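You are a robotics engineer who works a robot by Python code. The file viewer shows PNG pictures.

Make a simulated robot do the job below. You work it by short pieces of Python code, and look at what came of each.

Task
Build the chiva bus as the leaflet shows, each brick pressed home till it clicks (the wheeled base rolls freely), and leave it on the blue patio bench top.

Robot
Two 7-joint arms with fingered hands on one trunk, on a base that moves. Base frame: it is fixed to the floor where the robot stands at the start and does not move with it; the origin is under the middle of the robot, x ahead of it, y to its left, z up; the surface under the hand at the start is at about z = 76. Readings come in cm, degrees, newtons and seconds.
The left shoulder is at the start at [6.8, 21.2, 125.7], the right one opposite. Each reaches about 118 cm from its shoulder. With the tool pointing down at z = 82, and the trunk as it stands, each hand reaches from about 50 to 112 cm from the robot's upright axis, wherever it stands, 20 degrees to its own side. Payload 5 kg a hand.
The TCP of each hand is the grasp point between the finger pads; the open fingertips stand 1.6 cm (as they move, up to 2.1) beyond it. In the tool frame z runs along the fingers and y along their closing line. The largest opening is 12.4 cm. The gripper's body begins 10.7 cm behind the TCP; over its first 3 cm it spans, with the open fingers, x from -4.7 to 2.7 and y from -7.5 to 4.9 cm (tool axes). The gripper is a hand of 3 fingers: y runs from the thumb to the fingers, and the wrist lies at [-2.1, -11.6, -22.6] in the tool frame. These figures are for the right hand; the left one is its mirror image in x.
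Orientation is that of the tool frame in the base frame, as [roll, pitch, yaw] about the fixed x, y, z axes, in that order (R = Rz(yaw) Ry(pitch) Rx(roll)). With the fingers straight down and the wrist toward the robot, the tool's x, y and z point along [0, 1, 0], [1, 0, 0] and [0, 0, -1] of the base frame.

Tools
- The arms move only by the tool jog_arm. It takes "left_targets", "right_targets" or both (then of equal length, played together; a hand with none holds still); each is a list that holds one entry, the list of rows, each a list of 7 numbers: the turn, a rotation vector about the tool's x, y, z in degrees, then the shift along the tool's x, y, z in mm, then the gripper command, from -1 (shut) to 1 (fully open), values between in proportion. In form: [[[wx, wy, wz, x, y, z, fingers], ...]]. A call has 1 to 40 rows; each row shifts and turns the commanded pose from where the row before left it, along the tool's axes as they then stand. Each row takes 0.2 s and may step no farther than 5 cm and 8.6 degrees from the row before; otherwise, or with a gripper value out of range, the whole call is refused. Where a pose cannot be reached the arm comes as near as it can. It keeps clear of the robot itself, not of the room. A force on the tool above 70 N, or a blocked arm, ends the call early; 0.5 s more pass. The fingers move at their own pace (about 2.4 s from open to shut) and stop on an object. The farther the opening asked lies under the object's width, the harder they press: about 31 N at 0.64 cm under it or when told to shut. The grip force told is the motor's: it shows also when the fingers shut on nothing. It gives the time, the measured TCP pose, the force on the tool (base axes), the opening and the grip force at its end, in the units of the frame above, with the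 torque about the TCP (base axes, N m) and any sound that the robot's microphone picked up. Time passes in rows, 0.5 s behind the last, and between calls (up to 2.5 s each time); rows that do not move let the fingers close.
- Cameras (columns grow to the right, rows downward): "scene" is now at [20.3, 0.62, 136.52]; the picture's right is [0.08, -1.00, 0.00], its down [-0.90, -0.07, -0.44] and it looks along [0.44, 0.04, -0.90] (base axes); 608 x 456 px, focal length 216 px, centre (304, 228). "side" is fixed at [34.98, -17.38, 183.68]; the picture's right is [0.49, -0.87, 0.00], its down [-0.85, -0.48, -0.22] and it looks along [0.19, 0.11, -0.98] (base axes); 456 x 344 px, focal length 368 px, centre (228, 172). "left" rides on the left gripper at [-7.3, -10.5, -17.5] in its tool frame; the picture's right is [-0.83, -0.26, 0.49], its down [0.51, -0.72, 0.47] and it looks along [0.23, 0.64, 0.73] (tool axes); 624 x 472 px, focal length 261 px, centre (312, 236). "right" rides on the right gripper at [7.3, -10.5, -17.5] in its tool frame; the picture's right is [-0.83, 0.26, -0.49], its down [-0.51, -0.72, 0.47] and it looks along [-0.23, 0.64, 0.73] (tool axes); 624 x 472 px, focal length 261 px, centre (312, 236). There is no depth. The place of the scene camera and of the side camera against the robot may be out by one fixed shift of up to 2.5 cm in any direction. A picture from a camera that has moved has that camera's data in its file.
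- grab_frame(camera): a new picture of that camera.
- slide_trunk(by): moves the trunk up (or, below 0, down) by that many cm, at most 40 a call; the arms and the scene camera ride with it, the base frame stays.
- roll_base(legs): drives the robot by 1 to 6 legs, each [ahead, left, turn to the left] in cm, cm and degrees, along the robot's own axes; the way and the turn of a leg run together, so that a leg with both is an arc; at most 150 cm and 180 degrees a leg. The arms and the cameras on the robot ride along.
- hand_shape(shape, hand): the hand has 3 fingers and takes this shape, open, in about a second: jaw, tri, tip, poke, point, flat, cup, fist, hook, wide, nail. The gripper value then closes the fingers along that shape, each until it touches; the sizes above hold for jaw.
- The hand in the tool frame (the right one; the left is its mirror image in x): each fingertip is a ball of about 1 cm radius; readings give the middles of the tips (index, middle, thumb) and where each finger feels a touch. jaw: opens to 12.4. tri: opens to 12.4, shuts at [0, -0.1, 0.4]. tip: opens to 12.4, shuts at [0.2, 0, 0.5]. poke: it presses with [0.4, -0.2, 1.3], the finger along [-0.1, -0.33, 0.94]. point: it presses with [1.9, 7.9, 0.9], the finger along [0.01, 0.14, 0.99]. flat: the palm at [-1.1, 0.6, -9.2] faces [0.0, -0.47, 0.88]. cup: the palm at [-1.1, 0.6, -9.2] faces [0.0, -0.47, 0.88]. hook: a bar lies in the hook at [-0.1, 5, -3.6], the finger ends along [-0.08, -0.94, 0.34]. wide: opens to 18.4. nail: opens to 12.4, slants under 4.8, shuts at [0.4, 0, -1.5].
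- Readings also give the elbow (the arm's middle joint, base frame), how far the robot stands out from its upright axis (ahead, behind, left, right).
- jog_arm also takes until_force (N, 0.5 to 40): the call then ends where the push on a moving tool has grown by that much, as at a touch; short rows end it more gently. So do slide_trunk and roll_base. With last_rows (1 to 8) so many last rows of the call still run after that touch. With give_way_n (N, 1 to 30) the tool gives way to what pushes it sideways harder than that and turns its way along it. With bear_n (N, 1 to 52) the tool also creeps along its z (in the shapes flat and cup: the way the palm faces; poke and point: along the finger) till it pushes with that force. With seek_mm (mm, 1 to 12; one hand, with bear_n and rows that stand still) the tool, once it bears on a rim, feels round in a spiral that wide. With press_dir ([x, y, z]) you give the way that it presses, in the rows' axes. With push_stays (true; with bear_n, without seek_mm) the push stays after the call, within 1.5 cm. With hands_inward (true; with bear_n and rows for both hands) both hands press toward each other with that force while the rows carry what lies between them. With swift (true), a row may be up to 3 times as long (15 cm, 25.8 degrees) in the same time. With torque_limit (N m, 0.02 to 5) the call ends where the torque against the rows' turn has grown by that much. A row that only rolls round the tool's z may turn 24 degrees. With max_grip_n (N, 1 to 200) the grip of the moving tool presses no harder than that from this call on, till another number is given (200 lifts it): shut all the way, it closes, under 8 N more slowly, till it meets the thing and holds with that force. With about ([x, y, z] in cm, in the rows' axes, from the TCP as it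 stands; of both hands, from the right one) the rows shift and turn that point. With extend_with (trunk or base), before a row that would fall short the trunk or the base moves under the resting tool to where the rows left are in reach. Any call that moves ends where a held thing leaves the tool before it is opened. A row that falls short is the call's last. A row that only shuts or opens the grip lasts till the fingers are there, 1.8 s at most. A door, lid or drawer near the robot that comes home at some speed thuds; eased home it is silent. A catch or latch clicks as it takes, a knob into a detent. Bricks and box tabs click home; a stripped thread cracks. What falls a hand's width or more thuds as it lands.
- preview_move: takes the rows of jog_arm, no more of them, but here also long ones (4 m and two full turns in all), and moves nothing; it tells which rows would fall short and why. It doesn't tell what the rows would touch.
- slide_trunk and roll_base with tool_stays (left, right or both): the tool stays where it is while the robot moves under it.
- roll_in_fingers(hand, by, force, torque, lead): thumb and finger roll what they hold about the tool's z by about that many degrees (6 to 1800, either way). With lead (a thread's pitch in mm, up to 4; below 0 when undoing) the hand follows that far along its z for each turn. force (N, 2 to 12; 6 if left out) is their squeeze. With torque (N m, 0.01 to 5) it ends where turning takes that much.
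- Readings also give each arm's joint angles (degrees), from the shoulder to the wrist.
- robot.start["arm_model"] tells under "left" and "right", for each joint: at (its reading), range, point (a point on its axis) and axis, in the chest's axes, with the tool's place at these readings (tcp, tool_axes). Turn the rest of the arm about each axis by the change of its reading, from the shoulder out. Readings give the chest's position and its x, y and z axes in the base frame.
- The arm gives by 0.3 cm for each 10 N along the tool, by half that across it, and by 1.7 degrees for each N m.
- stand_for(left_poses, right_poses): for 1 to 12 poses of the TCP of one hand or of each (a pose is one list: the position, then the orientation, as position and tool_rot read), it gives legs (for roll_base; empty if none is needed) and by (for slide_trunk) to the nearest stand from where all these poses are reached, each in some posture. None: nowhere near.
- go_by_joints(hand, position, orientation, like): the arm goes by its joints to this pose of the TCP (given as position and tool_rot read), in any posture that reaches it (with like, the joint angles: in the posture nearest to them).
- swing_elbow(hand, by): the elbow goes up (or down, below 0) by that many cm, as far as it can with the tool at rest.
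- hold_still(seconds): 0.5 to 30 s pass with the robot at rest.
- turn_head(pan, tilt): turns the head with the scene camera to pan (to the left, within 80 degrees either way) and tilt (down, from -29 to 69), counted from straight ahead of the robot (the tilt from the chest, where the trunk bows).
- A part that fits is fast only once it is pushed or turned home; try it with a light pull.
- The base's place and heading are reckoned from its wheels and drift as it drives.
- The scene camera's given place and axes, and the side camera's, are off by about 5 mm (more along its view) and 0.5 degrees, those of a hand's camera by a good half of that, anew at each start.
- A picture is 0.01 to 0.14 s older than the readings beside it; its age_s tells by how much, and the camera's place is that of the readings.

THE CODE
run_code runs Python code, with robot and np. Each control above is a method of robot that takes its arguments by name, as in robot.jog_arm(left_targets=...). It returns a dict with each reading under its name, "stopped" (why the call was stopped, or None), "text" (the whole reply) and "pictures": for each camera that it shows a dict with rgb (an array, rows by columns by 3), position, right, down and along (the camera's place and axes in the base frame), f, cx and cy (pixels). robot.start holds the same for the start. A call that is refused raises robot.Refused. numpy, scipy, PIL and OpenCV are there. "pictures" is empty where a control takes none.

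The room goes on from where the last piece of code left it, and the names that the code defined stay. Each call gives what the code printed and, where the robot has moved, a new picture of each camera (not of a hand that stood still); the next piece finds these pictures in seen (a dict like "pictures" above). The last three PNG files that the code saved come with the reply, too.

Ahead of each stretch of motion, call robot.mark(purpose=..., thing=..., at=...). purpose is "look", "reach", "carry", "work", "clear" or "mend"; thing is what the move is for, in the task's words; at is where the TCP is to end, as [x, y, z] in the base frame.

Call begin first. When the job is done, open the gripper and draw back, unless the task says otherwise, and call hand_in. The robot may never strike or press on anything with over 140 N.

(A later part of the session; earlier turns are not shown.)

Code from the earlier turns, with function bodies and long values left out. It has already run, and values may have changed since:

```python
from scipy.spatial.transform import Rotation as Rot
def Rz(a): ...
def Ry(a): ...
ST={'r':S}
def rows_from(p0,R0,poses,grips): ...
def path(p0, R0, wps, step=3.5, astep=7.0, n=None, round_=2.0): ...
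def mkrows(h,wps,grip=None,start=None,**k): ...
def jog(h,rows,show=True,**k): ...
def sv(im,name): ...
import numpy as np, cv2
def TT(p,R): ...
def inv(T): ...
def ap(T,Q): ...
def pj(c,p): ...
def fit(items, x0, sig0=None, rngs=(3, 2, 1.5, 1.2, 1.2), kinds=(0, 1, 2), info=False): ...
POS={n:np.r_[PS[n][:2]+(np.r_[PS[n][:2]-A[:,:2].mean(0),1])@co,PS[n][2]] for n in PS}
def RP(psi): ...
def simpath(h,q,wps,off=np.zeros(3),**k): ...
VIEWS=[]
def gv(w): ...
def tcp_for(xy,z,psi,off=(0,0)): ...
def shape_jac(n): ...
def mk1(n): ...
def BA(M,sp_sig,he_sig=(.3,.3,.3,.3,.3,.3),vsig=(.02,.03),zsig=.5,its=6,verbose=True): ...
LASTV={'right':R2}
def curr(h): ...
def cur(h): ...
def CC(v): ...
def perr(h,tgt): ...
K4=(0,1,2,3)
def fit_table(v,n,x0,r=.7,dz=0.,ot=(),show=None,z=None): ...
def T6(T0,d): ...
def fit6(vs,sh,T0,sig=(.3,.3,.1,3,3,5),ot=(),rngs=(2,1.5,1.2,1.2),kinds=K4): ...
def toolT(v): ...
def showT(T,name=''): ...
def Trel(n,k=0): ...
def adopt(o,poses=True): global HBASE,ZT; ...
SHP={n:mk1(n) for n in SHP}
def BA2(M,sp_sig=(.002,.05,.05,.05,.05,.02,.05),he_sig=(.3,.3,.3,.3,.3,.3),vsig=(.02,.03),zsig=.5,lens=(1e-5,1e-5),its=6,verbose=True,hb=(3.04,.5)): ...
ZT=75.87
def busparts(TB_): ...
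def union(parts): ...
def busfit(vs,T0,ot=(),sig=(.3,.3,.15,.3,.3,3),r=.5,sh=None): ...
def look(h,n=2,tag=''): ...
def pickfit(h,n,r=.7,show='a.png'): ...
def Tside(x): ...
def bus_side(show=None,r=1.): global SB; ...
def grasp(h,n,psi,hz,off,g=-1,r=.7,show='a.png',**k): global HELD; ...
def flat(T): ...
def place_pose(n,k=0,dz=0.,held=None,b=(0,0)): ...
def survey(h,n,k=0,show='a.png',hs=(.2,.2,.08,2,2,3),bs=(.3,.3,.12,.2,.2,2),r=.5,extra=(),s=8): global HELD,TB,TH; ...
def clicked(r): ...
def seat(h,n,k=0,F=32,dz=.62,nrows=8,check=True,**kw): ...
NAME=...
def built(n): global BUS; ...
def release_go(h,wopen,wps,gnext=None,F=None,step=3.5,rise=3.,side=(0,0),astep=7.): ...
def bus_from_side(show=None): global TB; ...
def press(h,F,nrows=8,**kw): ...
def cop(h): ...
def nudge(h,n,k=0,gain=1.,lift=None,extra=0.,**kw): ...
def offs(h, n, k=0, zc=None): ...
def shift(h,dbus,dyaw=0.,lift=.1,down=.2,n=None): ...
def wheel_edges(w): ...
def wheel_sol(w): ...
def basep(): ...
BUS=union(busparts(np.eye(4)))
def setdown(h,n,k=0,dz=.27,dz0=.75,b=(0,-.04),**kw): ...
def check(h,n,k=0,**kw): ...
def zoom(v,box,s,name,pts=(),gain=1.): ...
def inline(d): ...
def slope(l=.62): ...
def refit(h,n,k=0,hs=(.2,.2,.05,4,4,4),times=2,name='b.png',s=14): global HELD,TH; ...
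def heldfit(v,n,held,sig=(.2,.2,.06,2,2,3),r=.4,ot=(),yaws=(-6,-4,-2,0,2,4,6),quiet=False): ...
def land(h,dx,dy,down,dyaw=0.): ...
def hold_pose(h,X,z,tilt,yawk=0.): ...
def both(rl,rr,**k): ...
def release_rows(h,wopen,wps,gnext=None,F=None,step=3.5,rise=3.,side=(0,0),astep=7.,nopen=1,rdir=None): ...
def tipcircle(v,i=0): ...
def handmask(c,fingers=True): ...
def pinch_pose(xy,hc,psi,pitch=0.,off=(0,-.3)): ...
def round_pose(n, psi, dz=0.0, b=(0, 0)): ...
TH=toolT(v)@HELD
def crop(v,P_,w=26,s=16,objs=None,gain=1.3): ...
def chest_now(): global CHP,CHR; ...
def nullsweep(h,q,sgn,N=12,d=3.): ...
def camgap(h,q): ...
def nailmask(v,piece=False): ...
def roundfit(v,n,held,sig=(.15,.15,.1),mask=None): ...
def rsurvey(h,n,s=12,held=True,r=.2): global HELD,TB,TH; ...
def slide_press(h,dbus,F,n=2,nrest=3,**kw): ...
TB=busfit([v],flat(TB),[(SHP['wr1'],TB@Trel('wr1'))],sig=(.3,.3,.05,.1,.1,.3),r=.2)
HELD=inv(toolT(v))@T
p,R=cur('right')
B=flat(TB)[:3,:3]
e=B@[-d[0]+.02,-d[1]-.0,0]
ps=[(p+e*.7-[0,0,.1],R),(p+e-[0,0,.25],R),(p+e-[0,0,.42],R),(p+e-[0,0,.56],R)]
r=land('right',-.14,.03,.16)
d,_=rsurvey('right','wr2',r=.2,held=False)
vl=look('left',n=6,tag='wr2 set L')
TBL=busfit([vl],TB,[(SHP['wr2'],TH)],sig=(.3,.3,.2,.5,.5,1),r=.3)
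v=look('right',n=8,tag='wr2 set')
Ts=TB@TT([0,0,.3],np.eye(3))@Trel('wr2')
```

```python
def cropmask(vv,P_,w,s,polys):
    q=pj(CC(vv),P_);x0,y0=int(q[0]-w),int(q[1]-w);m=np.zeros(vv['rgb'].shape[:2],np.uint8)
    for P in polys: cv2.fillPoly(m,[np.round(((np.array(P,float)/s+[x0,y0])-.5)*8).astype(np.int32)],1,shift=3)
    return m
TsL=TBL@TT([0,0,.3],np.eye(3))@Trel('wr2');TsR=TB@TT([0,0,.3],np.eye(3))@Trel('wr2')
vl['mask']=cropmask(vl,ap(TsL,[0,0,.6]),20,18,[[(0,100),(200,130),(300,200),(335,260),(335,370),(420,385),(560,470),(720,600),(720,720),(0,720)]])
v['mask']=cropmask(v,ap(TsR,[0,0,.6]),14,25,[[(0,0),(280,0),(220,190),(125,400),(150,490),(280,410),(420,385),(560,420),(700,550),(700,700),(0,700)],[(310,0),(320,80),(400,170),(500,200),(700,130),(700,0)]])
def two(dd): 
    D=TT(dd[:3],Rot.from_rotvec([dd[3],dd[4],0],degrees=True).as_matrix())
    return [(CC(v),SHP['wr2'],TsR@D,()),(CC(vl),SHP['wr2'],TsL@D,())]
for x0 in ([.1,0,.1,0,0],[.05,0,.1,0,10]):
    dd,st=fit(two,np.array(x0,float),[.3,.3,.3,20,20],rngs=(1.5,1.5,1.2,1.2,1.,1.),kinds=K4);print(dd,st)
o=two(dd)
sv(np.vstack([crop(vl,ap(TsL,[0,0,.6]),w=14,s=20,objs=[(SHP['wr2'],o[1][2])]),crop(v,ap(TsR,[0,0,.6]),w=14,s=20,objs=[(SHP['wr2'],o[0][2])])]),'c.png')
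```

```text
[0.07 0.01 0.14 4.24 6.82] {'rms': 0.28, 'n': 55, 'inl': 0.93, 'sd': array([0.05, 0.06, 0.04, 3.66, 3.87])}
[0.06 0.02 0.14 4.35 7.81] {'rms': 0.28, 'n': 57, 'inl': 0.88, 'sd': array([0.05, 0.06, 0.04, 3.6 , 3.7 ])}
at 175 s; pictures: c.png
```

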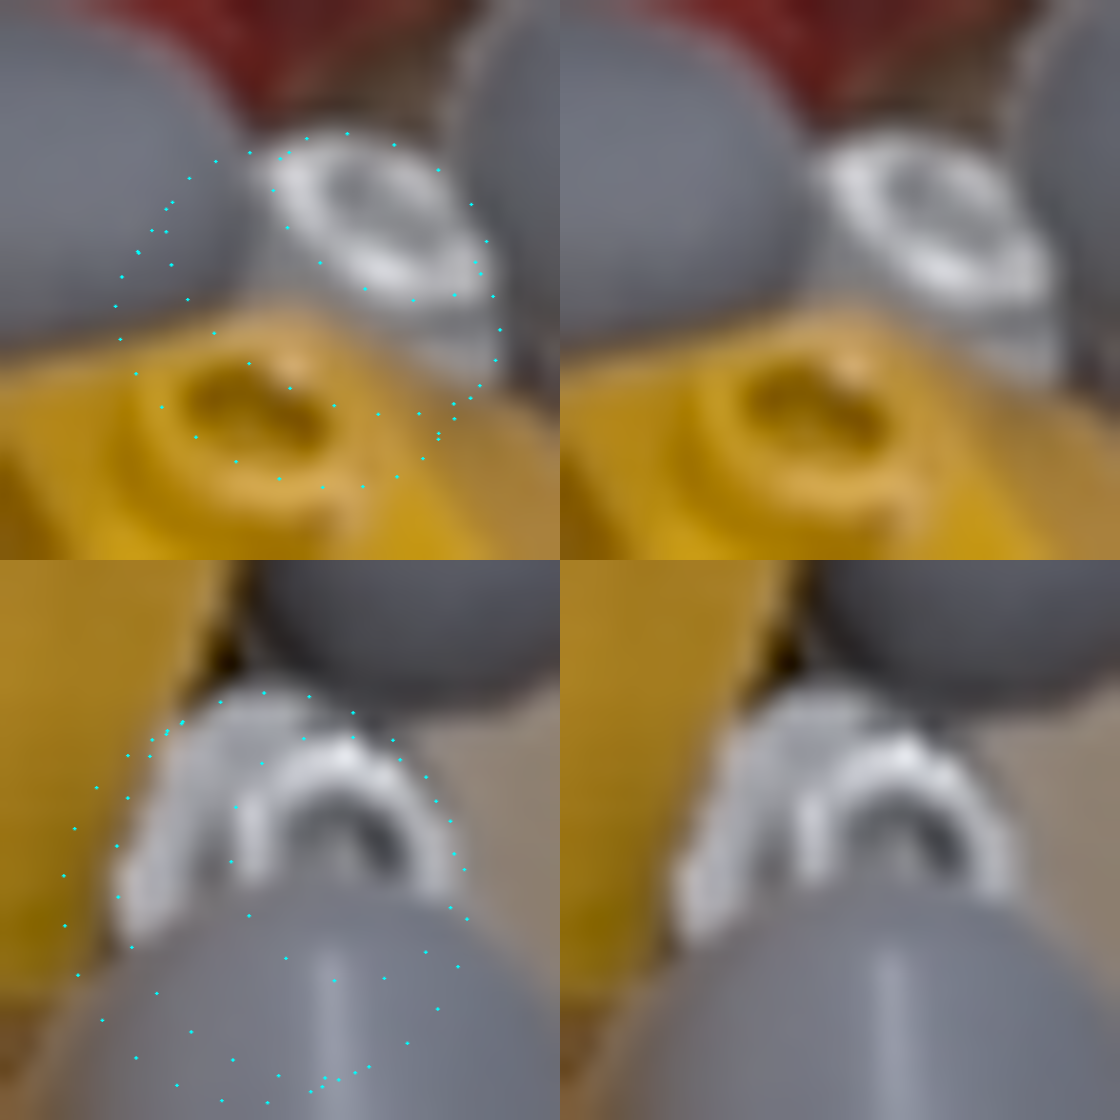

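```python
p,R=cur('right');piv=np.array([.39,-.2,-.62]);c=p+R@piv;B=flat(TB)[:3,:3]
ps=[]
for f,fx,dz in((.5,.3,0),(1,.8,.02),(1,1,.12),(1,1,.24)):
    Rn=Rz(6*f)@R@Ry(9*f);ps.append((c+B@[-.1*fx,0,0]-[0,0,dz]-Rn@piv,Rn))
print(ps[-1][1][:,2])
r=jog('right',rows_from(p,R,ps,[-1]*4));print(r['right_fingertips'])
def twoview(n,z0=.3):
    global TB,TBL
    v=look('right',n=4,tag=n+' set');M=nailmask(v);v['mask']=cv2.dilate(M,np.ones((3,3),np.uint8))
    TB=busfit([v],flat(TB),[(SHP[n],TB@TT([0,0,z0],np.eye(3))@Trel(n))],sig=(.3,.3,.05,.1,.1,.3),r=.2)
    vl=look('left',n=4,tag=n+' set L');TBL=busfit([vl],TBL,[],sig=(.3,.3,.2,.5,.5,1),r=.15)
    TsL=TBL@TT([0,0,z0],np.eye(3))@Trel(n);TsR=TB@TT([0,0,z0],np.eye(3))@Trel(n)
    sv(np.vstack([crop(vl,ap(TsL,[0,0,.6]),w=16,s=18,objs=[(SHP[n],TsL),(BUS,TBL)]),crop(v,ap(TsR,[0,0,.6]),w=16,s=18,objs=[(SHP[n],TsR),(BUS,TB)])]),'c.png')
twoview('wr2')
```

```text
[-0.15  0.04 -0.99]
t 175.5 stopped None
right [54.64, -3.34, 80.96] [179.8, -8.6, 166.9] F [0.8, -1.9, 5.8] T [0.05, 0.02, 0.0] w 0.85 gf 5.4 q [58.8, 39.6, -34.3, 95.5, 82.0, -81.2, -42.5]
  | left_touch: [[0.08, 3.14, 0.49], -, [-0.01, -3.19, 0.31]]
  | right_touch: [[0.36, 0.75, -0.61], -, [0.4, -1.04, -0.75]]
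  | right joints allow a turn about the tool's z of: [120.0, -140.0]
[[0.6, 1.23, -1.52], [-1.2, -0.41, -6.91], [0.37, -1.71, -1.53]]
  fit6 d [ 0.02 -0.01  0.02  0.02 -0.03 -0.01] 0.29 0.79 1458 sd [0.01 0.02 0.02 0.08 0.08 0.07]
  fit6 d [-0.06  0.04  0.05  0.14 -0.05 -0.01] 0.3 0.79 1288 sd [0.01 0.02 0.03 0.17 0.15 0.11]
at 176 s; pictures: scene, right, side, c.png
```

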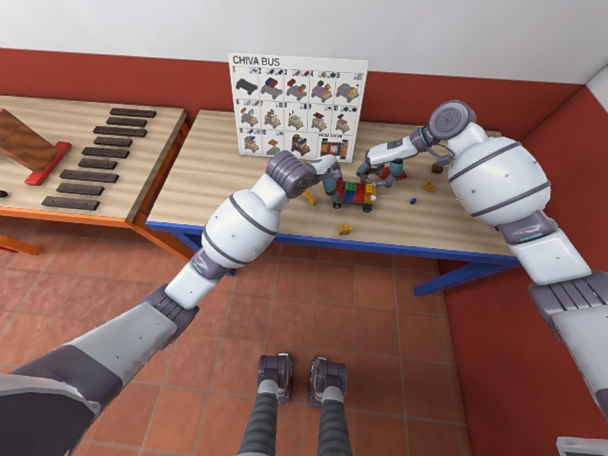

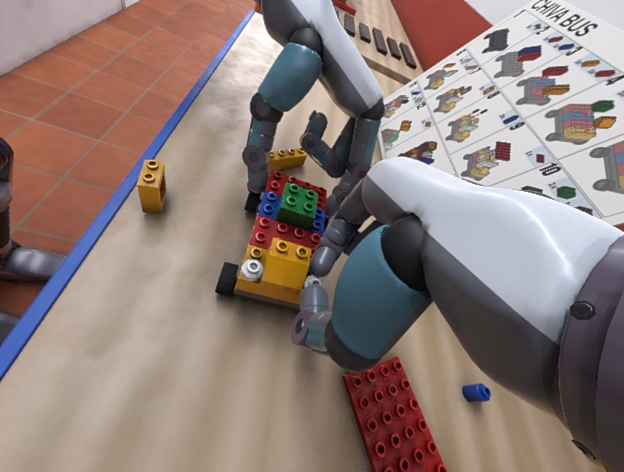

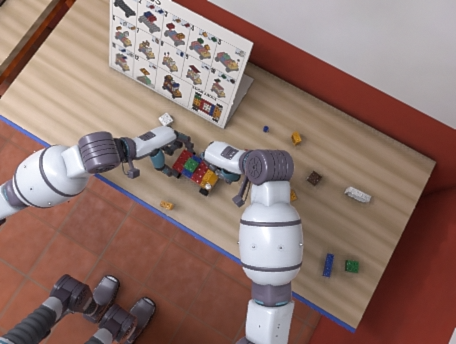

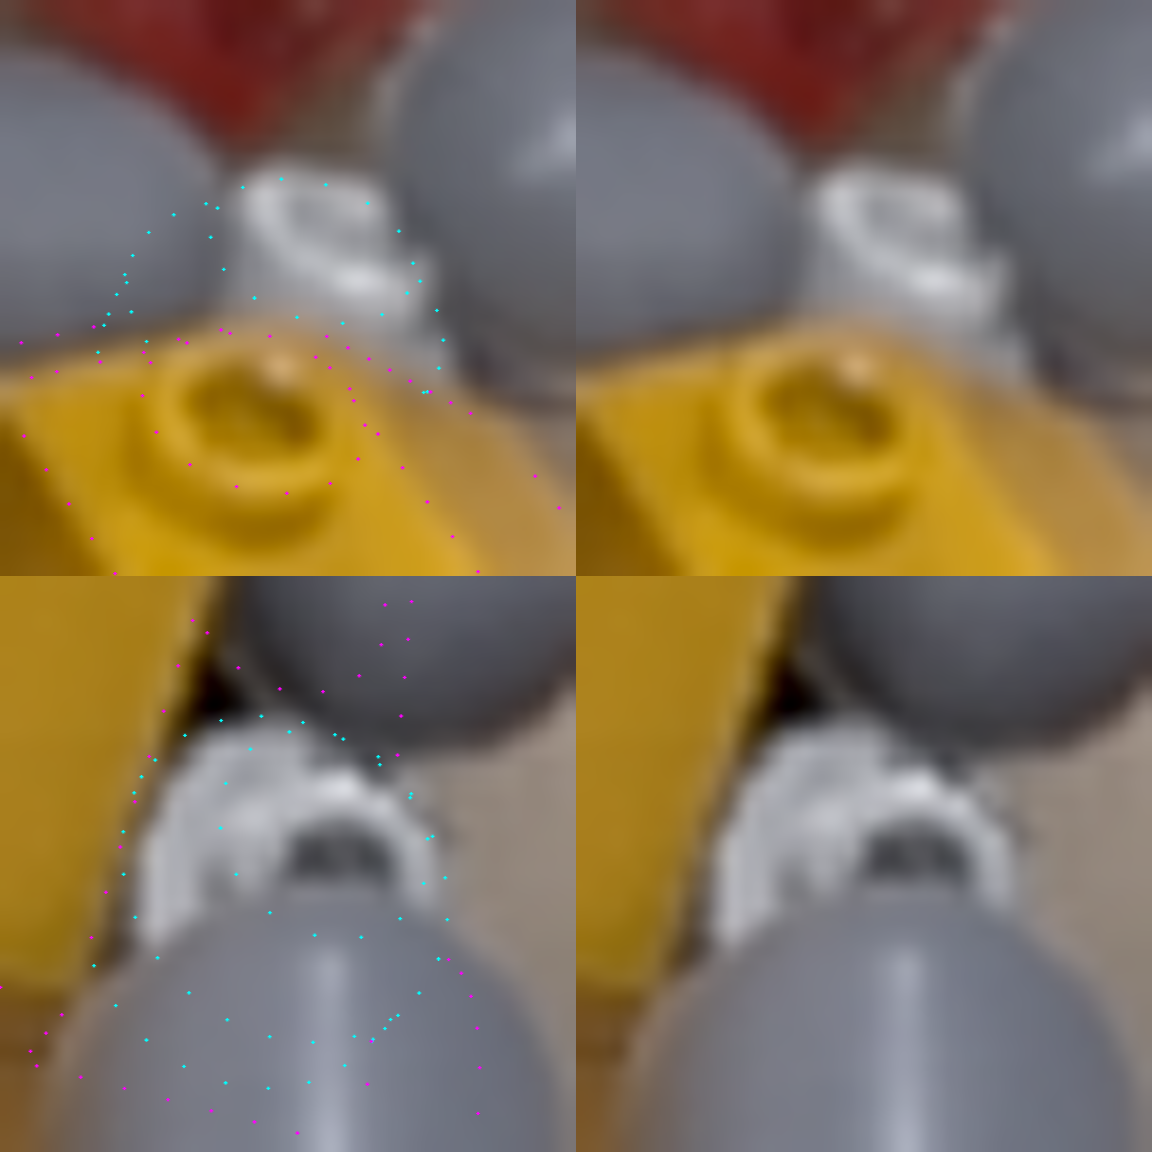

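```python
p,R=cur('right');dn=[float(a) for a in R.T@[0,0,-1]]
ok=press('right',10,nrows=4,press_dir=dn);print(ST['r']['right_fingertips'])
twoview('wr2',.25)
```

```text
t 176.7 stopped None
right [54.66, -3.36, 80.93] [179.7, -8.6, 166.9] F [2.1, -2.5, 10.6] T [0.08, 0.0, 0.04] w 0.9 gf 5.3 q [58.8, 39.6, -34.3, 95.4, 82.0, -81.1, -42.6]
  | left_touch: [[-0.01, 3.2, 0.46], -, [0.01, -3.22, 0.37]]
  | right_touch: [[0.37, 0.85, -0.76], -, [0.41, -1.03, -0.68]]
  | right joints allow a turn about the tool's z of: [120.0, -140.0]
no click
[[0.6, 1.23, -1.52], [-1.2, -0.41, -6.91], [0.28, -1.77, -1.68]]
  fit6 d [ 0.01 -0.    0.04  0.05 -0.03  0.12] 0.3 0.77 1458 sd [0.01 0.02 0.02 0.08 0.08 0.07]
  fit6 d [-0.03  0.01  0.01  0.1  -0.01  0.11] 0.3 0.78 1284 sd [0.01 0.02 0.03 0.17 0.15 0.11]
at 177 s; pictures: scene, side, c.png
```

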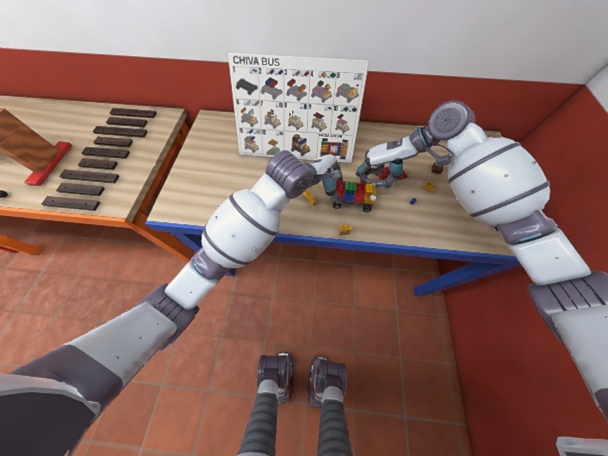

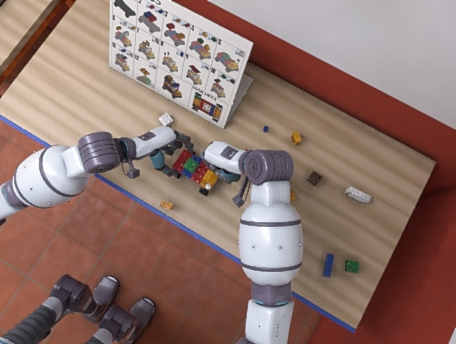

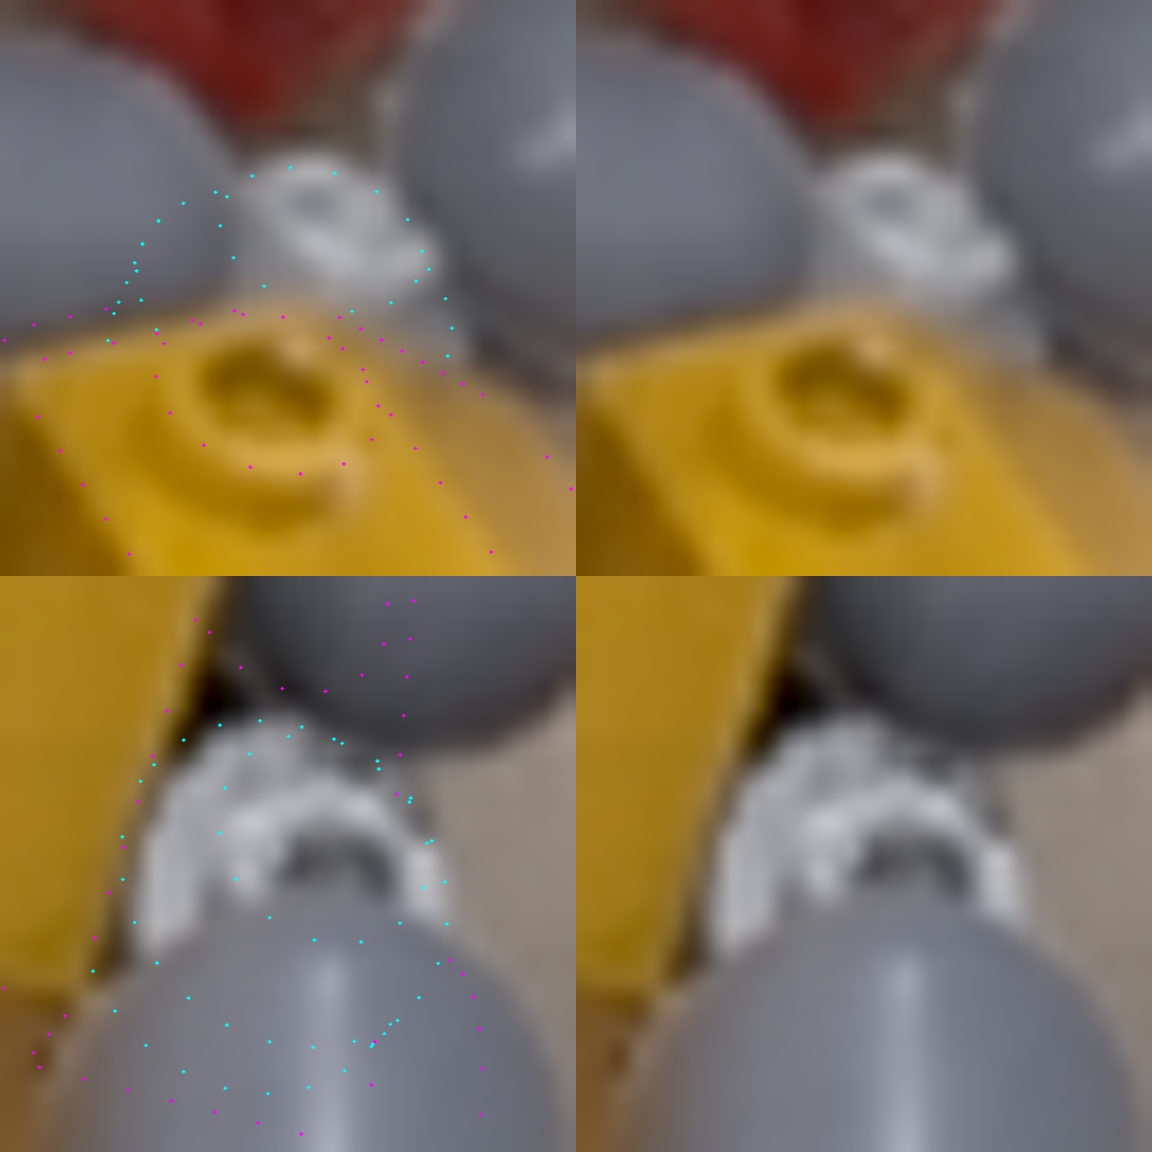

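```python
p,R=cur('right');c=p+R@piv;g=gv(1.75)
robot.mark(purpose='work',thing=NAME['wr2'],at=[float(p[0]),float(p[1]),float(p[2]+1.0)])
up=lambda mm,g:[0,0,0,*[float(a) for a in R.T@[0,0,mm]],g]
Rl=RP(75);Rm=R@Ry(-3)
ps=[(p+[0,0,.5],R),(c+[0,0,.85]-Rm@piv,Rm),(c+[0,0,1.1]-Rl@piv,Rl)]
r=jog('right',[up(3,-1),[0,0,0,0,0,0,g]]+rows_from(p,R,ps,[g]*3));print(r['right_fingertips'])
twoview('wr2',.25)
v=LASTV['right'];print(ap(inv(toolT(v)),(TB@Trel('wr2'))[:3,3]))
```

```text
t 179.0 stopped None
right [54.84, -3.25, 81.8] [-179.5, -0.1, 164.8] F [0.5, 0.7, -0.1] T [-0.04, -0.01, 0.02] w 1.88 gf 0.0 q [56.5, 41.9, -33.8, 102.6, 75.1, -76.0, -40.0]
  | left_touch: [[-0.05, 3.09, 0.51], -, [-0.07, -3.18, 0.32]]
  | right joints allow a turn about the tool's z of: [140.0, -160.0]
[[0.54, 1.94, -1.46], [-1.27, -0.39, -5.82], [0.29, -1.97, -1.61]]
  fit6 d [ 0.03 -0.   -0.01 -0.03  0.   -0.1 ] 0.3 0.74 1508 sd [0.01 0.01 0.02 0.08 0.08 0.07]
  fit6 d [ 0.03 -0.01 -0.06 -0.23  0.05 -0.16] 0.3 0.79 1293 sd [0.01 0.02 0.03 0.17 0.14 0.11]
[ 0.36 -0.49  0.84]
at 179 s; pictures: scene, right, side, c.png
```

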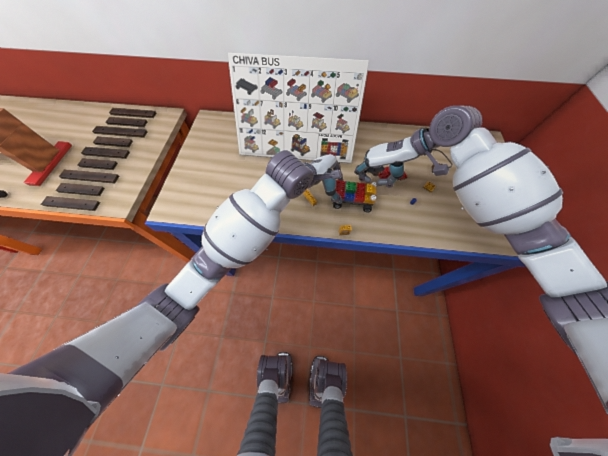

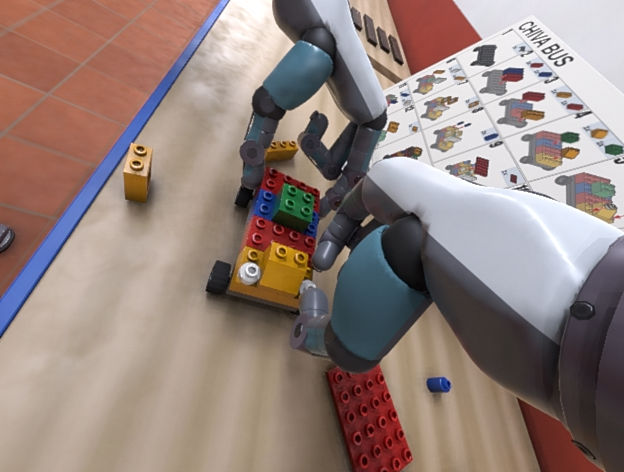

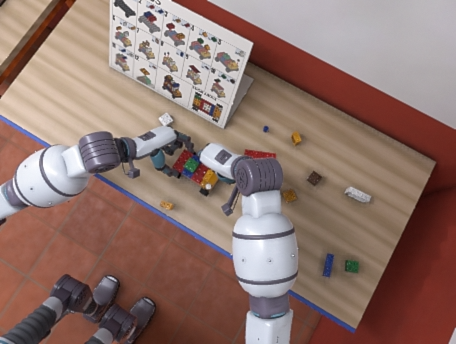

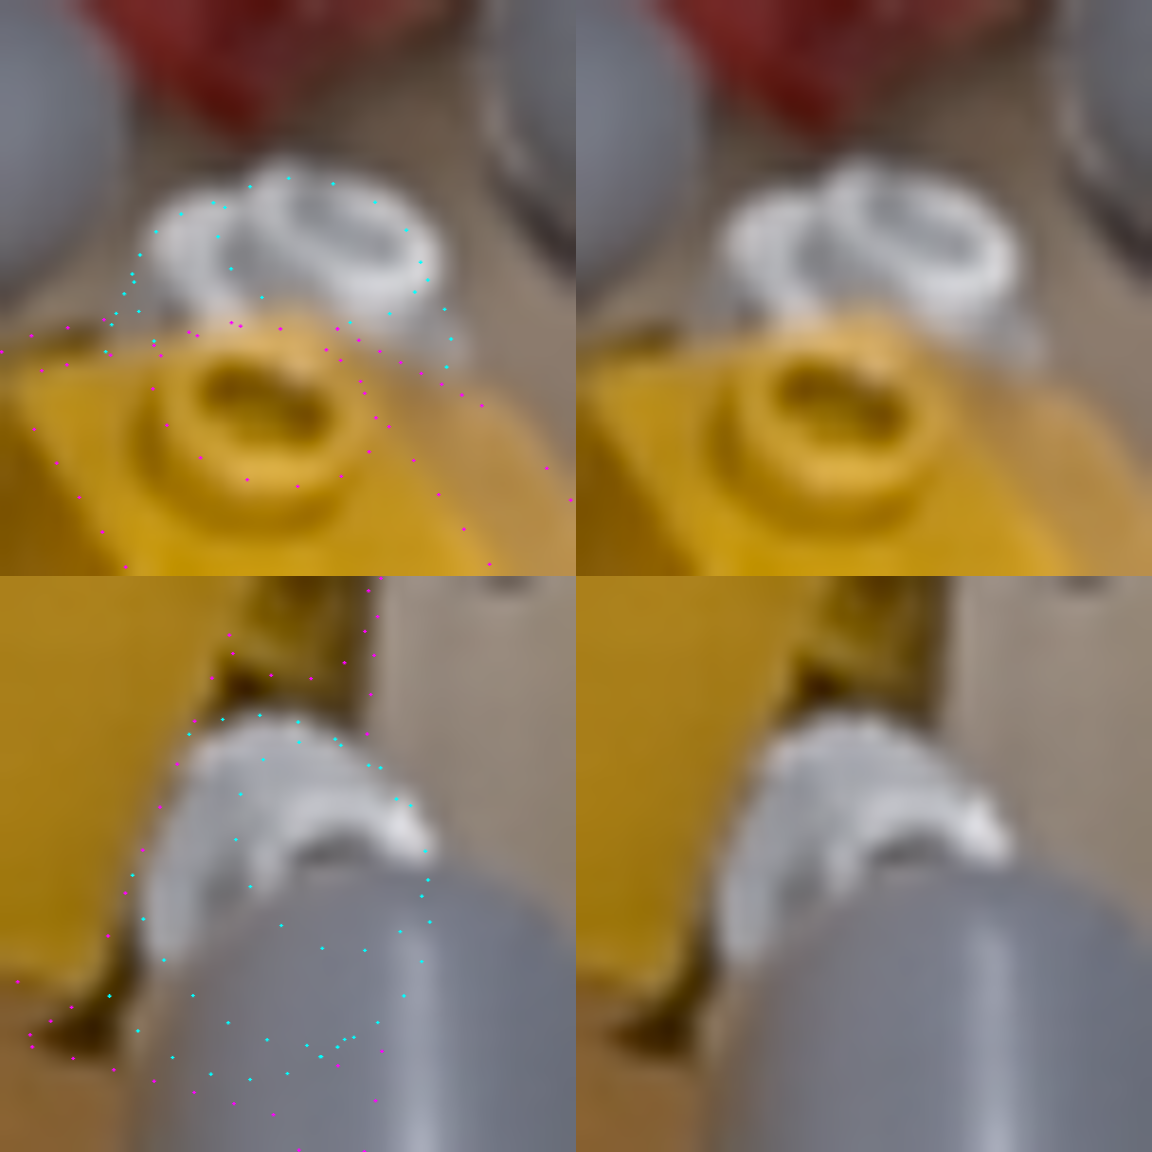

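```python
r=jog('right',[[0,0,0,-1.0,-1.6,-3,gv(1.0)],[0,0,0,0,0,0,-1]]);print(r['right_fingertips'])
ok=press('right',13,nrows=6);print(ST['r']['right_fingertips'],ST['r']['right_mean force'])
twoview('wr2',0.)
v=LASTV['right'];print(ap(inv(toolT(v)),(TB@Trel('wr2'))[:3,3]))
```

```text
t 180.6 stopped None
right [54.79, -3.42, 82.11] [-179.5, -0.1, 164.8] F [-0.3, 1.0, 0.6] T [-0.02, -0.02, 0.01] w 0.01 gf 5.0 q [56.6, 42.0, -33.6, 102.7, 75.4, -76.2, -40.0]
  | left_touch: [[0.0, 3.06, 0.47], -, [0.0, -3.21, 0.34]]
  | right joints allow a turn about the tool's z of: [120.0, -160.0]
[[0.63, 0.72, -1.38], [-1.27, -0.39, -5.82], [0.32, -1.02, -1.58]]
t 181.9 stopped None
right [54.87, -3.42, 81.52] [-179.8, 0.0, 164.7] F [-0.7, 1.1, 12.4] T [0.01, 0.08, -0.04] w 0.01 gf 5.0 q [56.3, 41.8, -33.8, 102.1, 75.1, -75.6, -40.6]
  | left_touch: [[-0.06, 3.26, 0.53], -, [-0.2, -3.22, 0.28]]
  | right_touch: [[0.68, -0.04, -1.18], -, -]
  | right joints allow a turn about the tool's z of: [140.0, -160.0]
  | heard: click
CLICK
[[0.7, 0.62, -1.63], [-1.16, -0.29, -6.95], [0.3, -0.96, -1.64]] [-0.01, 0.89, 7.42]
  fit6 d [-0.05 -0.05  0.03  0.09 -0.02  0.39] 0.31 0.73 1477 sd [0.01 0.01 0.02 0.08 0.08 0.07]
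  fit6 d [-0.01  0.01 -0.    0.43 -0.06  0.33] 0.3 0.78 1294 sd [0.01 0.02 0.03 0.17 0.15 0.11]
[ 0.36 -0.52  0.45]
at 182 s; pictures: scene, right, side, c.png
```

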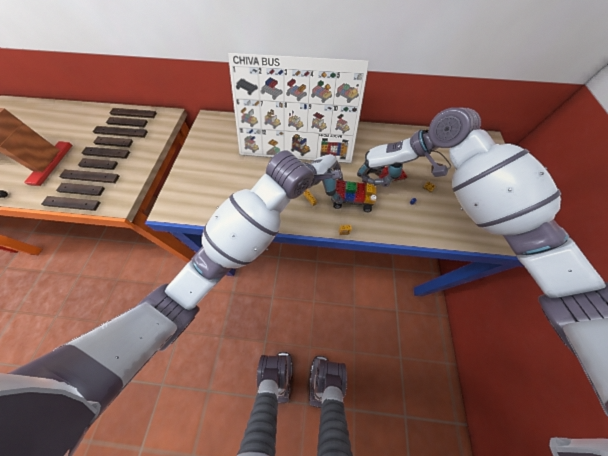

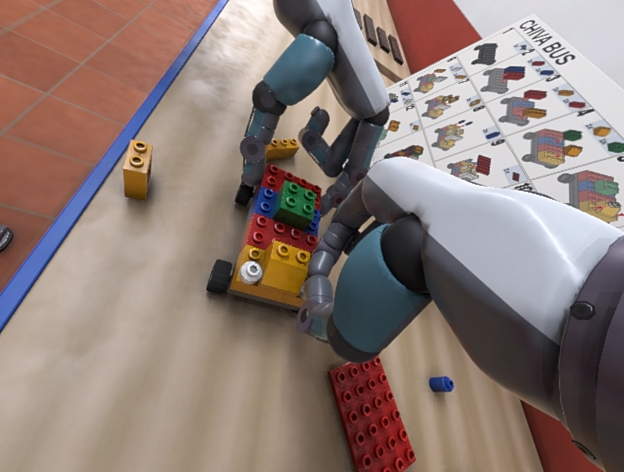

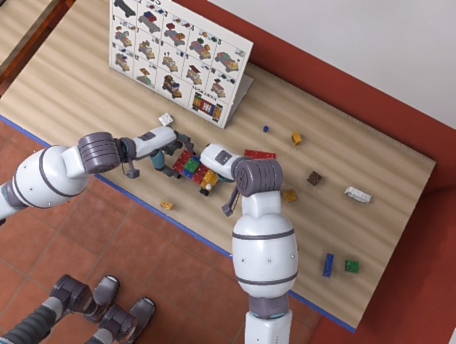

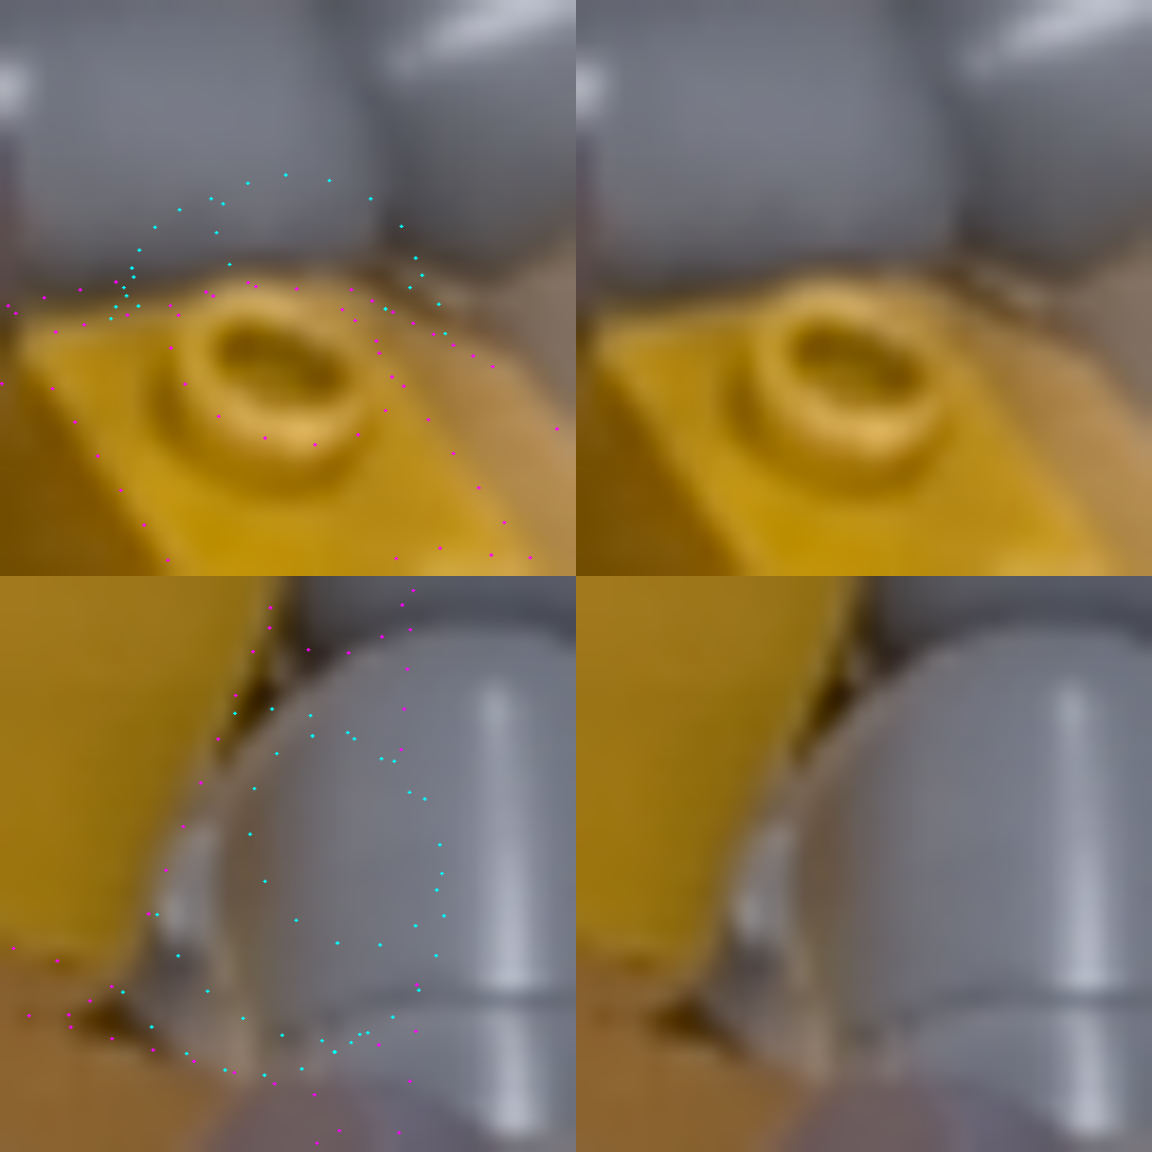

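```python
built('wr2')
def show_sim(h,wps,k=4):
    out=simpath(h,ST['r'][h+'_joint angles'],wps)
    for q,e,pts in out[::k]+[out[-1]]: print(np.round(q),round(e,2),'elb',np.round(pts[3],1),'wr',np.round(pts[5],1),np.round(camgap(h,q)[0],1))
    return out
p,R=cur('right');x=POS['screen']
HR=tcp_for(x[:2],ZT+6.5,x[2]+90,(-.5,1.0))
wR=[(p+[0,0,2.5],R),(p+[3,-8,5],RP(78)),(HR[0]+[-1,3,1.5],HR[1]),HR]
show_sim('right',wR)
pl,Rl=cur('left');x=POS['yel14']
HL=tcp_for(x[:2],ZT+5.0,x[2]+90,(.5,1.0))
wL=[(pl-Rl[:,2]*4.5,Rl),(HL[0]+[0,-2,3],RP(25)),HL]
show_sim('left',wL)
for vv in VIEWS:
    if 'screen' in vv['tag']: print(vv['tag'])
```

```text
[ 57.  42. -33. 103.  76. -76. -40.] 0.0 elb [ 16.8 -37.4  96. ] wr [ 53.9 -15.  105.4] 8.4
[ 60.  45. -30.  97.  84. -81. -49.] 0.0 elb [ 17.5 -39.6  99. ] wr [ 57.2 -22.6 108.9] 7.2
[ 64.  47. -29.  85.  89. -86. -64.] 0.0 elb [ 18.5 -40.5 101.1] wr [ 61.3 -31.5 108.3] 5.5
[ 70.  46. -30.  69.  90. -92. -80.] 0.0 elb [ 21.2 -40.1 103.3] wr [ 65.3 -40.4 107.4] 4.5
[ 80.  43. -33.  45.  87. -99. -99.] 0.0 elb [ 26.5 -37.9 107.3] wr [ 69.3 -49.2 106.6] 5.4
[  95.   35.  -39.   12.   81.  -99. -119.] 0.0 elb [ 34.1 -32.1 114.3] wr [ 71.3 -54.3 104.9] 8.0
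[ 42.  18. -34. 116.  22. -71.  51.] 0.0 elb [11.1 48.5 82.6] wr [ 41.6  21.6 100.2] 8.1
[ 45.  17. -36. 121.  12. -87.  58.] 0.0 elb [13.4 47.5 83.2] wr [ 39.7  19.3 105. ] 8.0
[  49.   13.  -43.  119.   -4. -106.   63.] 0.0 elb [16.5 44.  83.8] wr [ 38.6  13.1 106.4] 8.7
[  45.    6.  -40.  114.  -21. -114.   64.] 0.0 elb [13.6 38.1 81.7] wr [ 39.5   9.9 103.9] 9.1
[  45.    5.  -40.  114.  -22. -115.   66.] 0.0 elb [13.3 37.9 81.6] wr [ 39.7   9.8 103.4] 9.1
at 182 s; pictures: none, as the robot has not moved
```

```python
x=POS['screen']
for tilt in (0,15,30):
    Rg=RP(x[2]-90)@Ry(tilt);print('tilt',tilt,Rg[:,2])
    HR=(np.r_[x[:2],ZT+6.5],Rg);G=(np.r_[x[:2],ZT+2.35],Rg)
    wR=[(p+[0,0,2.5],R),((p+HR[0])/2+[0,0,4],RP(-5)@Ry(tilt/2)),HR,G]
    show_sim('right',wR,8)
    print(robot.preview_move(right_targets=[rows_from(p,R,wR,[0]*4)])['text'][:300])
x=POS['yel14'];G=tcp_for(x[:2],ZT+1.85,x[2]+90)
print(robot.preview_move(left_targets=[mkrows('left',wL+[G])])['text'][:500])
```

```text
tilt 0 [ 0.  0. -1.]
[ 57.  42. -33. 103.  76. -76. -40.] 0.0 elb [ 16.8 -37.4  96. ] wr [ 53.9 -15.  105.4] 8.4
[ 51.  48. -25. 108.  59. -70.  -7.] 0.0 elb [ 12.2 -41.1  97.1] wr [ 50.3 -21.  107.5] 10.6
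[ 48.  47. -19. 108.  36. -76.  28.] 0.0 elb [ 11.1 -40.8  96.1] wr [ 50.  -23.6 108.4] 10.2
[ 51.  41. -17.  99.  16. -90.  55.] 0.0 elb [ 14.2 -37.1  94.1] wr [ 54.8 -24.9 107. ] 8.4
[  61.   33.  -16.   79.    0. -102.   77.] 0.0 elb [ 21.3 -32.3  94.8] wr [ 64.2 -28.8 105.3] 7.2
[  62.   31.  -16.   70.   -3. -100.   83.] 0.0 elb [ 22.7 -30.4  94.7] wr [ 66.6 -30.3 100.8] 6.4
every row is in reach
right fingertips at the last pose, as now bent (base frame): [[70.0, -42.4, 79.1], [68.1, -41.6, 84.4], [69.5, -40.9, 79.2]]
tilt 15 [ 0.26  0.01 -0.97]
[ 57.  42. -33. 103.  76. -77. -40.] 0.0 elb [ 16.8 -37.4  96. ] wr [ 53.9 -15.  105.4] 8.4
[ 50.  48. -24. 107.  63. -68.  -8.] 0.0 elb [ 11.9 -41.1  96.9] wr [ 50.8 -22.4 107. ] 10.6
[ 46.  48. -17. 106.  43. -72.  28.] 0.0 elb [  9.9 -41.4  96.2] wr [ 49.9 -26.4 107.9] 10.2
[ 45.  42. -12. 102.  20. -81.  59.] 0.0 elb [ 10.6 -38.1  93. ] wr [ 51.8 -27.7 105.9] 7.6
[ 52.  34.  -9.  88.   0. -92.  84.] 0.0 elb [ 16.3 -32.9  91.7] wr [ 58.7 -29.7 104. ] 5.3
[ 53.  31.  -9.  81.  -4. -91.  91.] 0.0 elb [ 17.4 -31.   91. ] wr [ 60.9 -30.5  99.5] 4.5
every row is in reach
right fingertips at the last pose, as now bent (base frame): [[69.5, -42.4, 79.3], [66.3, -41.6, 83.9], [69.1, -40.9, 79.2]]
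tilt 30 [ 0.5   0.02 -0.87]
[ 57.  42. -33. 103.  76. -77. -40.] 0.0 elb [ 16.8 -37.4  96. ] wr [ 53.9 -15.  105.4] 8.4
[ 49.  48. -23. 105.  67. -67.  -9.] 0.0 elb [ 11.6 -41.2  96.8] wr [ 51.2 -23.7 106.5] 10.6
[ 44.  48. -14. 105.  50. -67.  27.] 0.0 elb [  8.7 -41.9  96.2] wr [ 49.7 -29.1 107. ] 10.1
[ 39.  42.  -6. 103.  23. -70.  61.] 0.0 elb [  7.1 -38.2  91.7] wr [ 48.9 -30.4 104.1] 6.9
[ 44.  31.  -1.  94.  -3. -80.  89.] 0.0 elb [ 11.5 -31.2  88. ] wr [ 53.8 -30.4 101.3] 3.2
[ 45.  28.  -1.  88.  -9. -78.  96.] 0.0 elb [ 12.4 -29.   87.1] wr [ 55.7 -30.7  96.7] 2.0
every row is in reach
right fingertips at the last pose, as now bent (base frame): [[69.1, -42.4, 79.3], [64.8, -41.7, 82.9], [68.6, -41.0, 79.2]]
every row is in reach
left fingertips at the last pose, as now bent (base frame): [[53.9, 18.7, 77.1], [49.8, 17.2, 84.7], [47.6, 13.7, 77.3]]
at 182 s; pictures: scene, side
```

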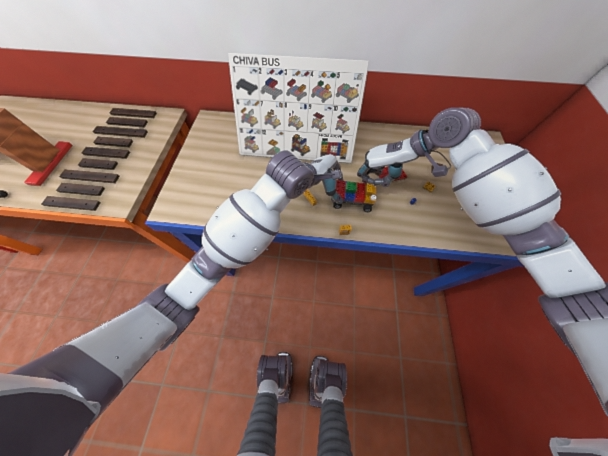

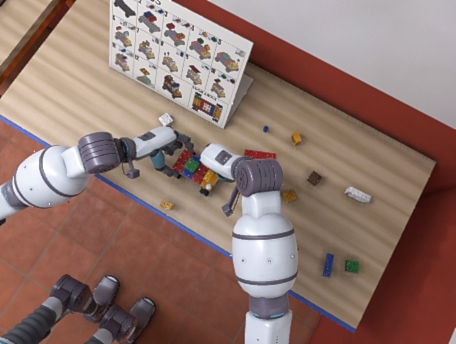

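```python
x=POS['screen'];HR=tcp_for(x[:2],ZT+6.3,x[2]-90,(-.6,1.0))
p,R=cur('right');p=p+[0,0,.35]
wR=[(p+[0,0,2.2],R),((p+HR[0])/2+[0,0,3.5],RP(-8)),HR]
ps=path(p,R,wR,step=4,astep=8.2);g=gv(8.6)
rr=[[0,0,0,0,0,-7,-1]]+rows_from(p,R,ps,[-1,-1]+[g]*(len(ps)-2))
pl,Rl=cur('left');gl=gv(8.4)
psl=path(pl,Rl,wL,step=2.5,astep=5)
rl=[[0,0,0,0,0,0,gl]]*3+rows_from(pl,Rl,psl,[gl]*len(psl))
print(len(rr),len(rl),max(np.linalg.norm(a[:3]) for a in rr))
robot.mark(purpose='reach',thing=NAME['screen']+' and '+NAME['yel14'],at=[float(a) for a in HR[0]])
r=both(rl,rr);perr('right',HR);perr('left',HL)
x=pickfit('right','screen',show='a.png')
x=pickfit('left','yel14',show='b.png')
```

```text
23 17 7.945017328182534
t 187.0 stopped None
left [50.22, 15.29, 80.64] [-180.0, -0.1, 127.9] F [-0.3, -0.1, 0.0] T [0.0, 0.0, 0.01] w 8.35 gf 0.1 q [46.3, 7.3, -41.7, 113.6, -18.9, -115.2, 68.1]
right [69.74, -40.96, 81.84] [179.9, 0.3, 2.2] F [-0.2, 0.0, -0.5] T [-0.01, 0.0, -0.02] w 8.16 gf 0.0 q [64.5, 30.4, -15.6, 71.8, -3.7, -103.3, 81.5]
  | left joints allow a turn about the tool's z of: [290.0, -40.0]
  | right joints allow a turn about the tool's z of: [70.0, -170.0]
  pose [ 69.74 -40.96  81.84] err [-0.02 -0.19 -0.33] rot err [-0.11  0.3   0.07]
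  pose [50.22 15.29 80.64] err [ 0.05  0.   -0.23] rot err [ 0.08  0.06 -0.25]
  screen [ 69.07 -41.53   1.86] 0.25 0.79 254
  yel14 [ 50.9   16.53 -51.98] 0.25 0.89 227
at 187 s; pictures: scene, right, left, side, a.png, b.png
```

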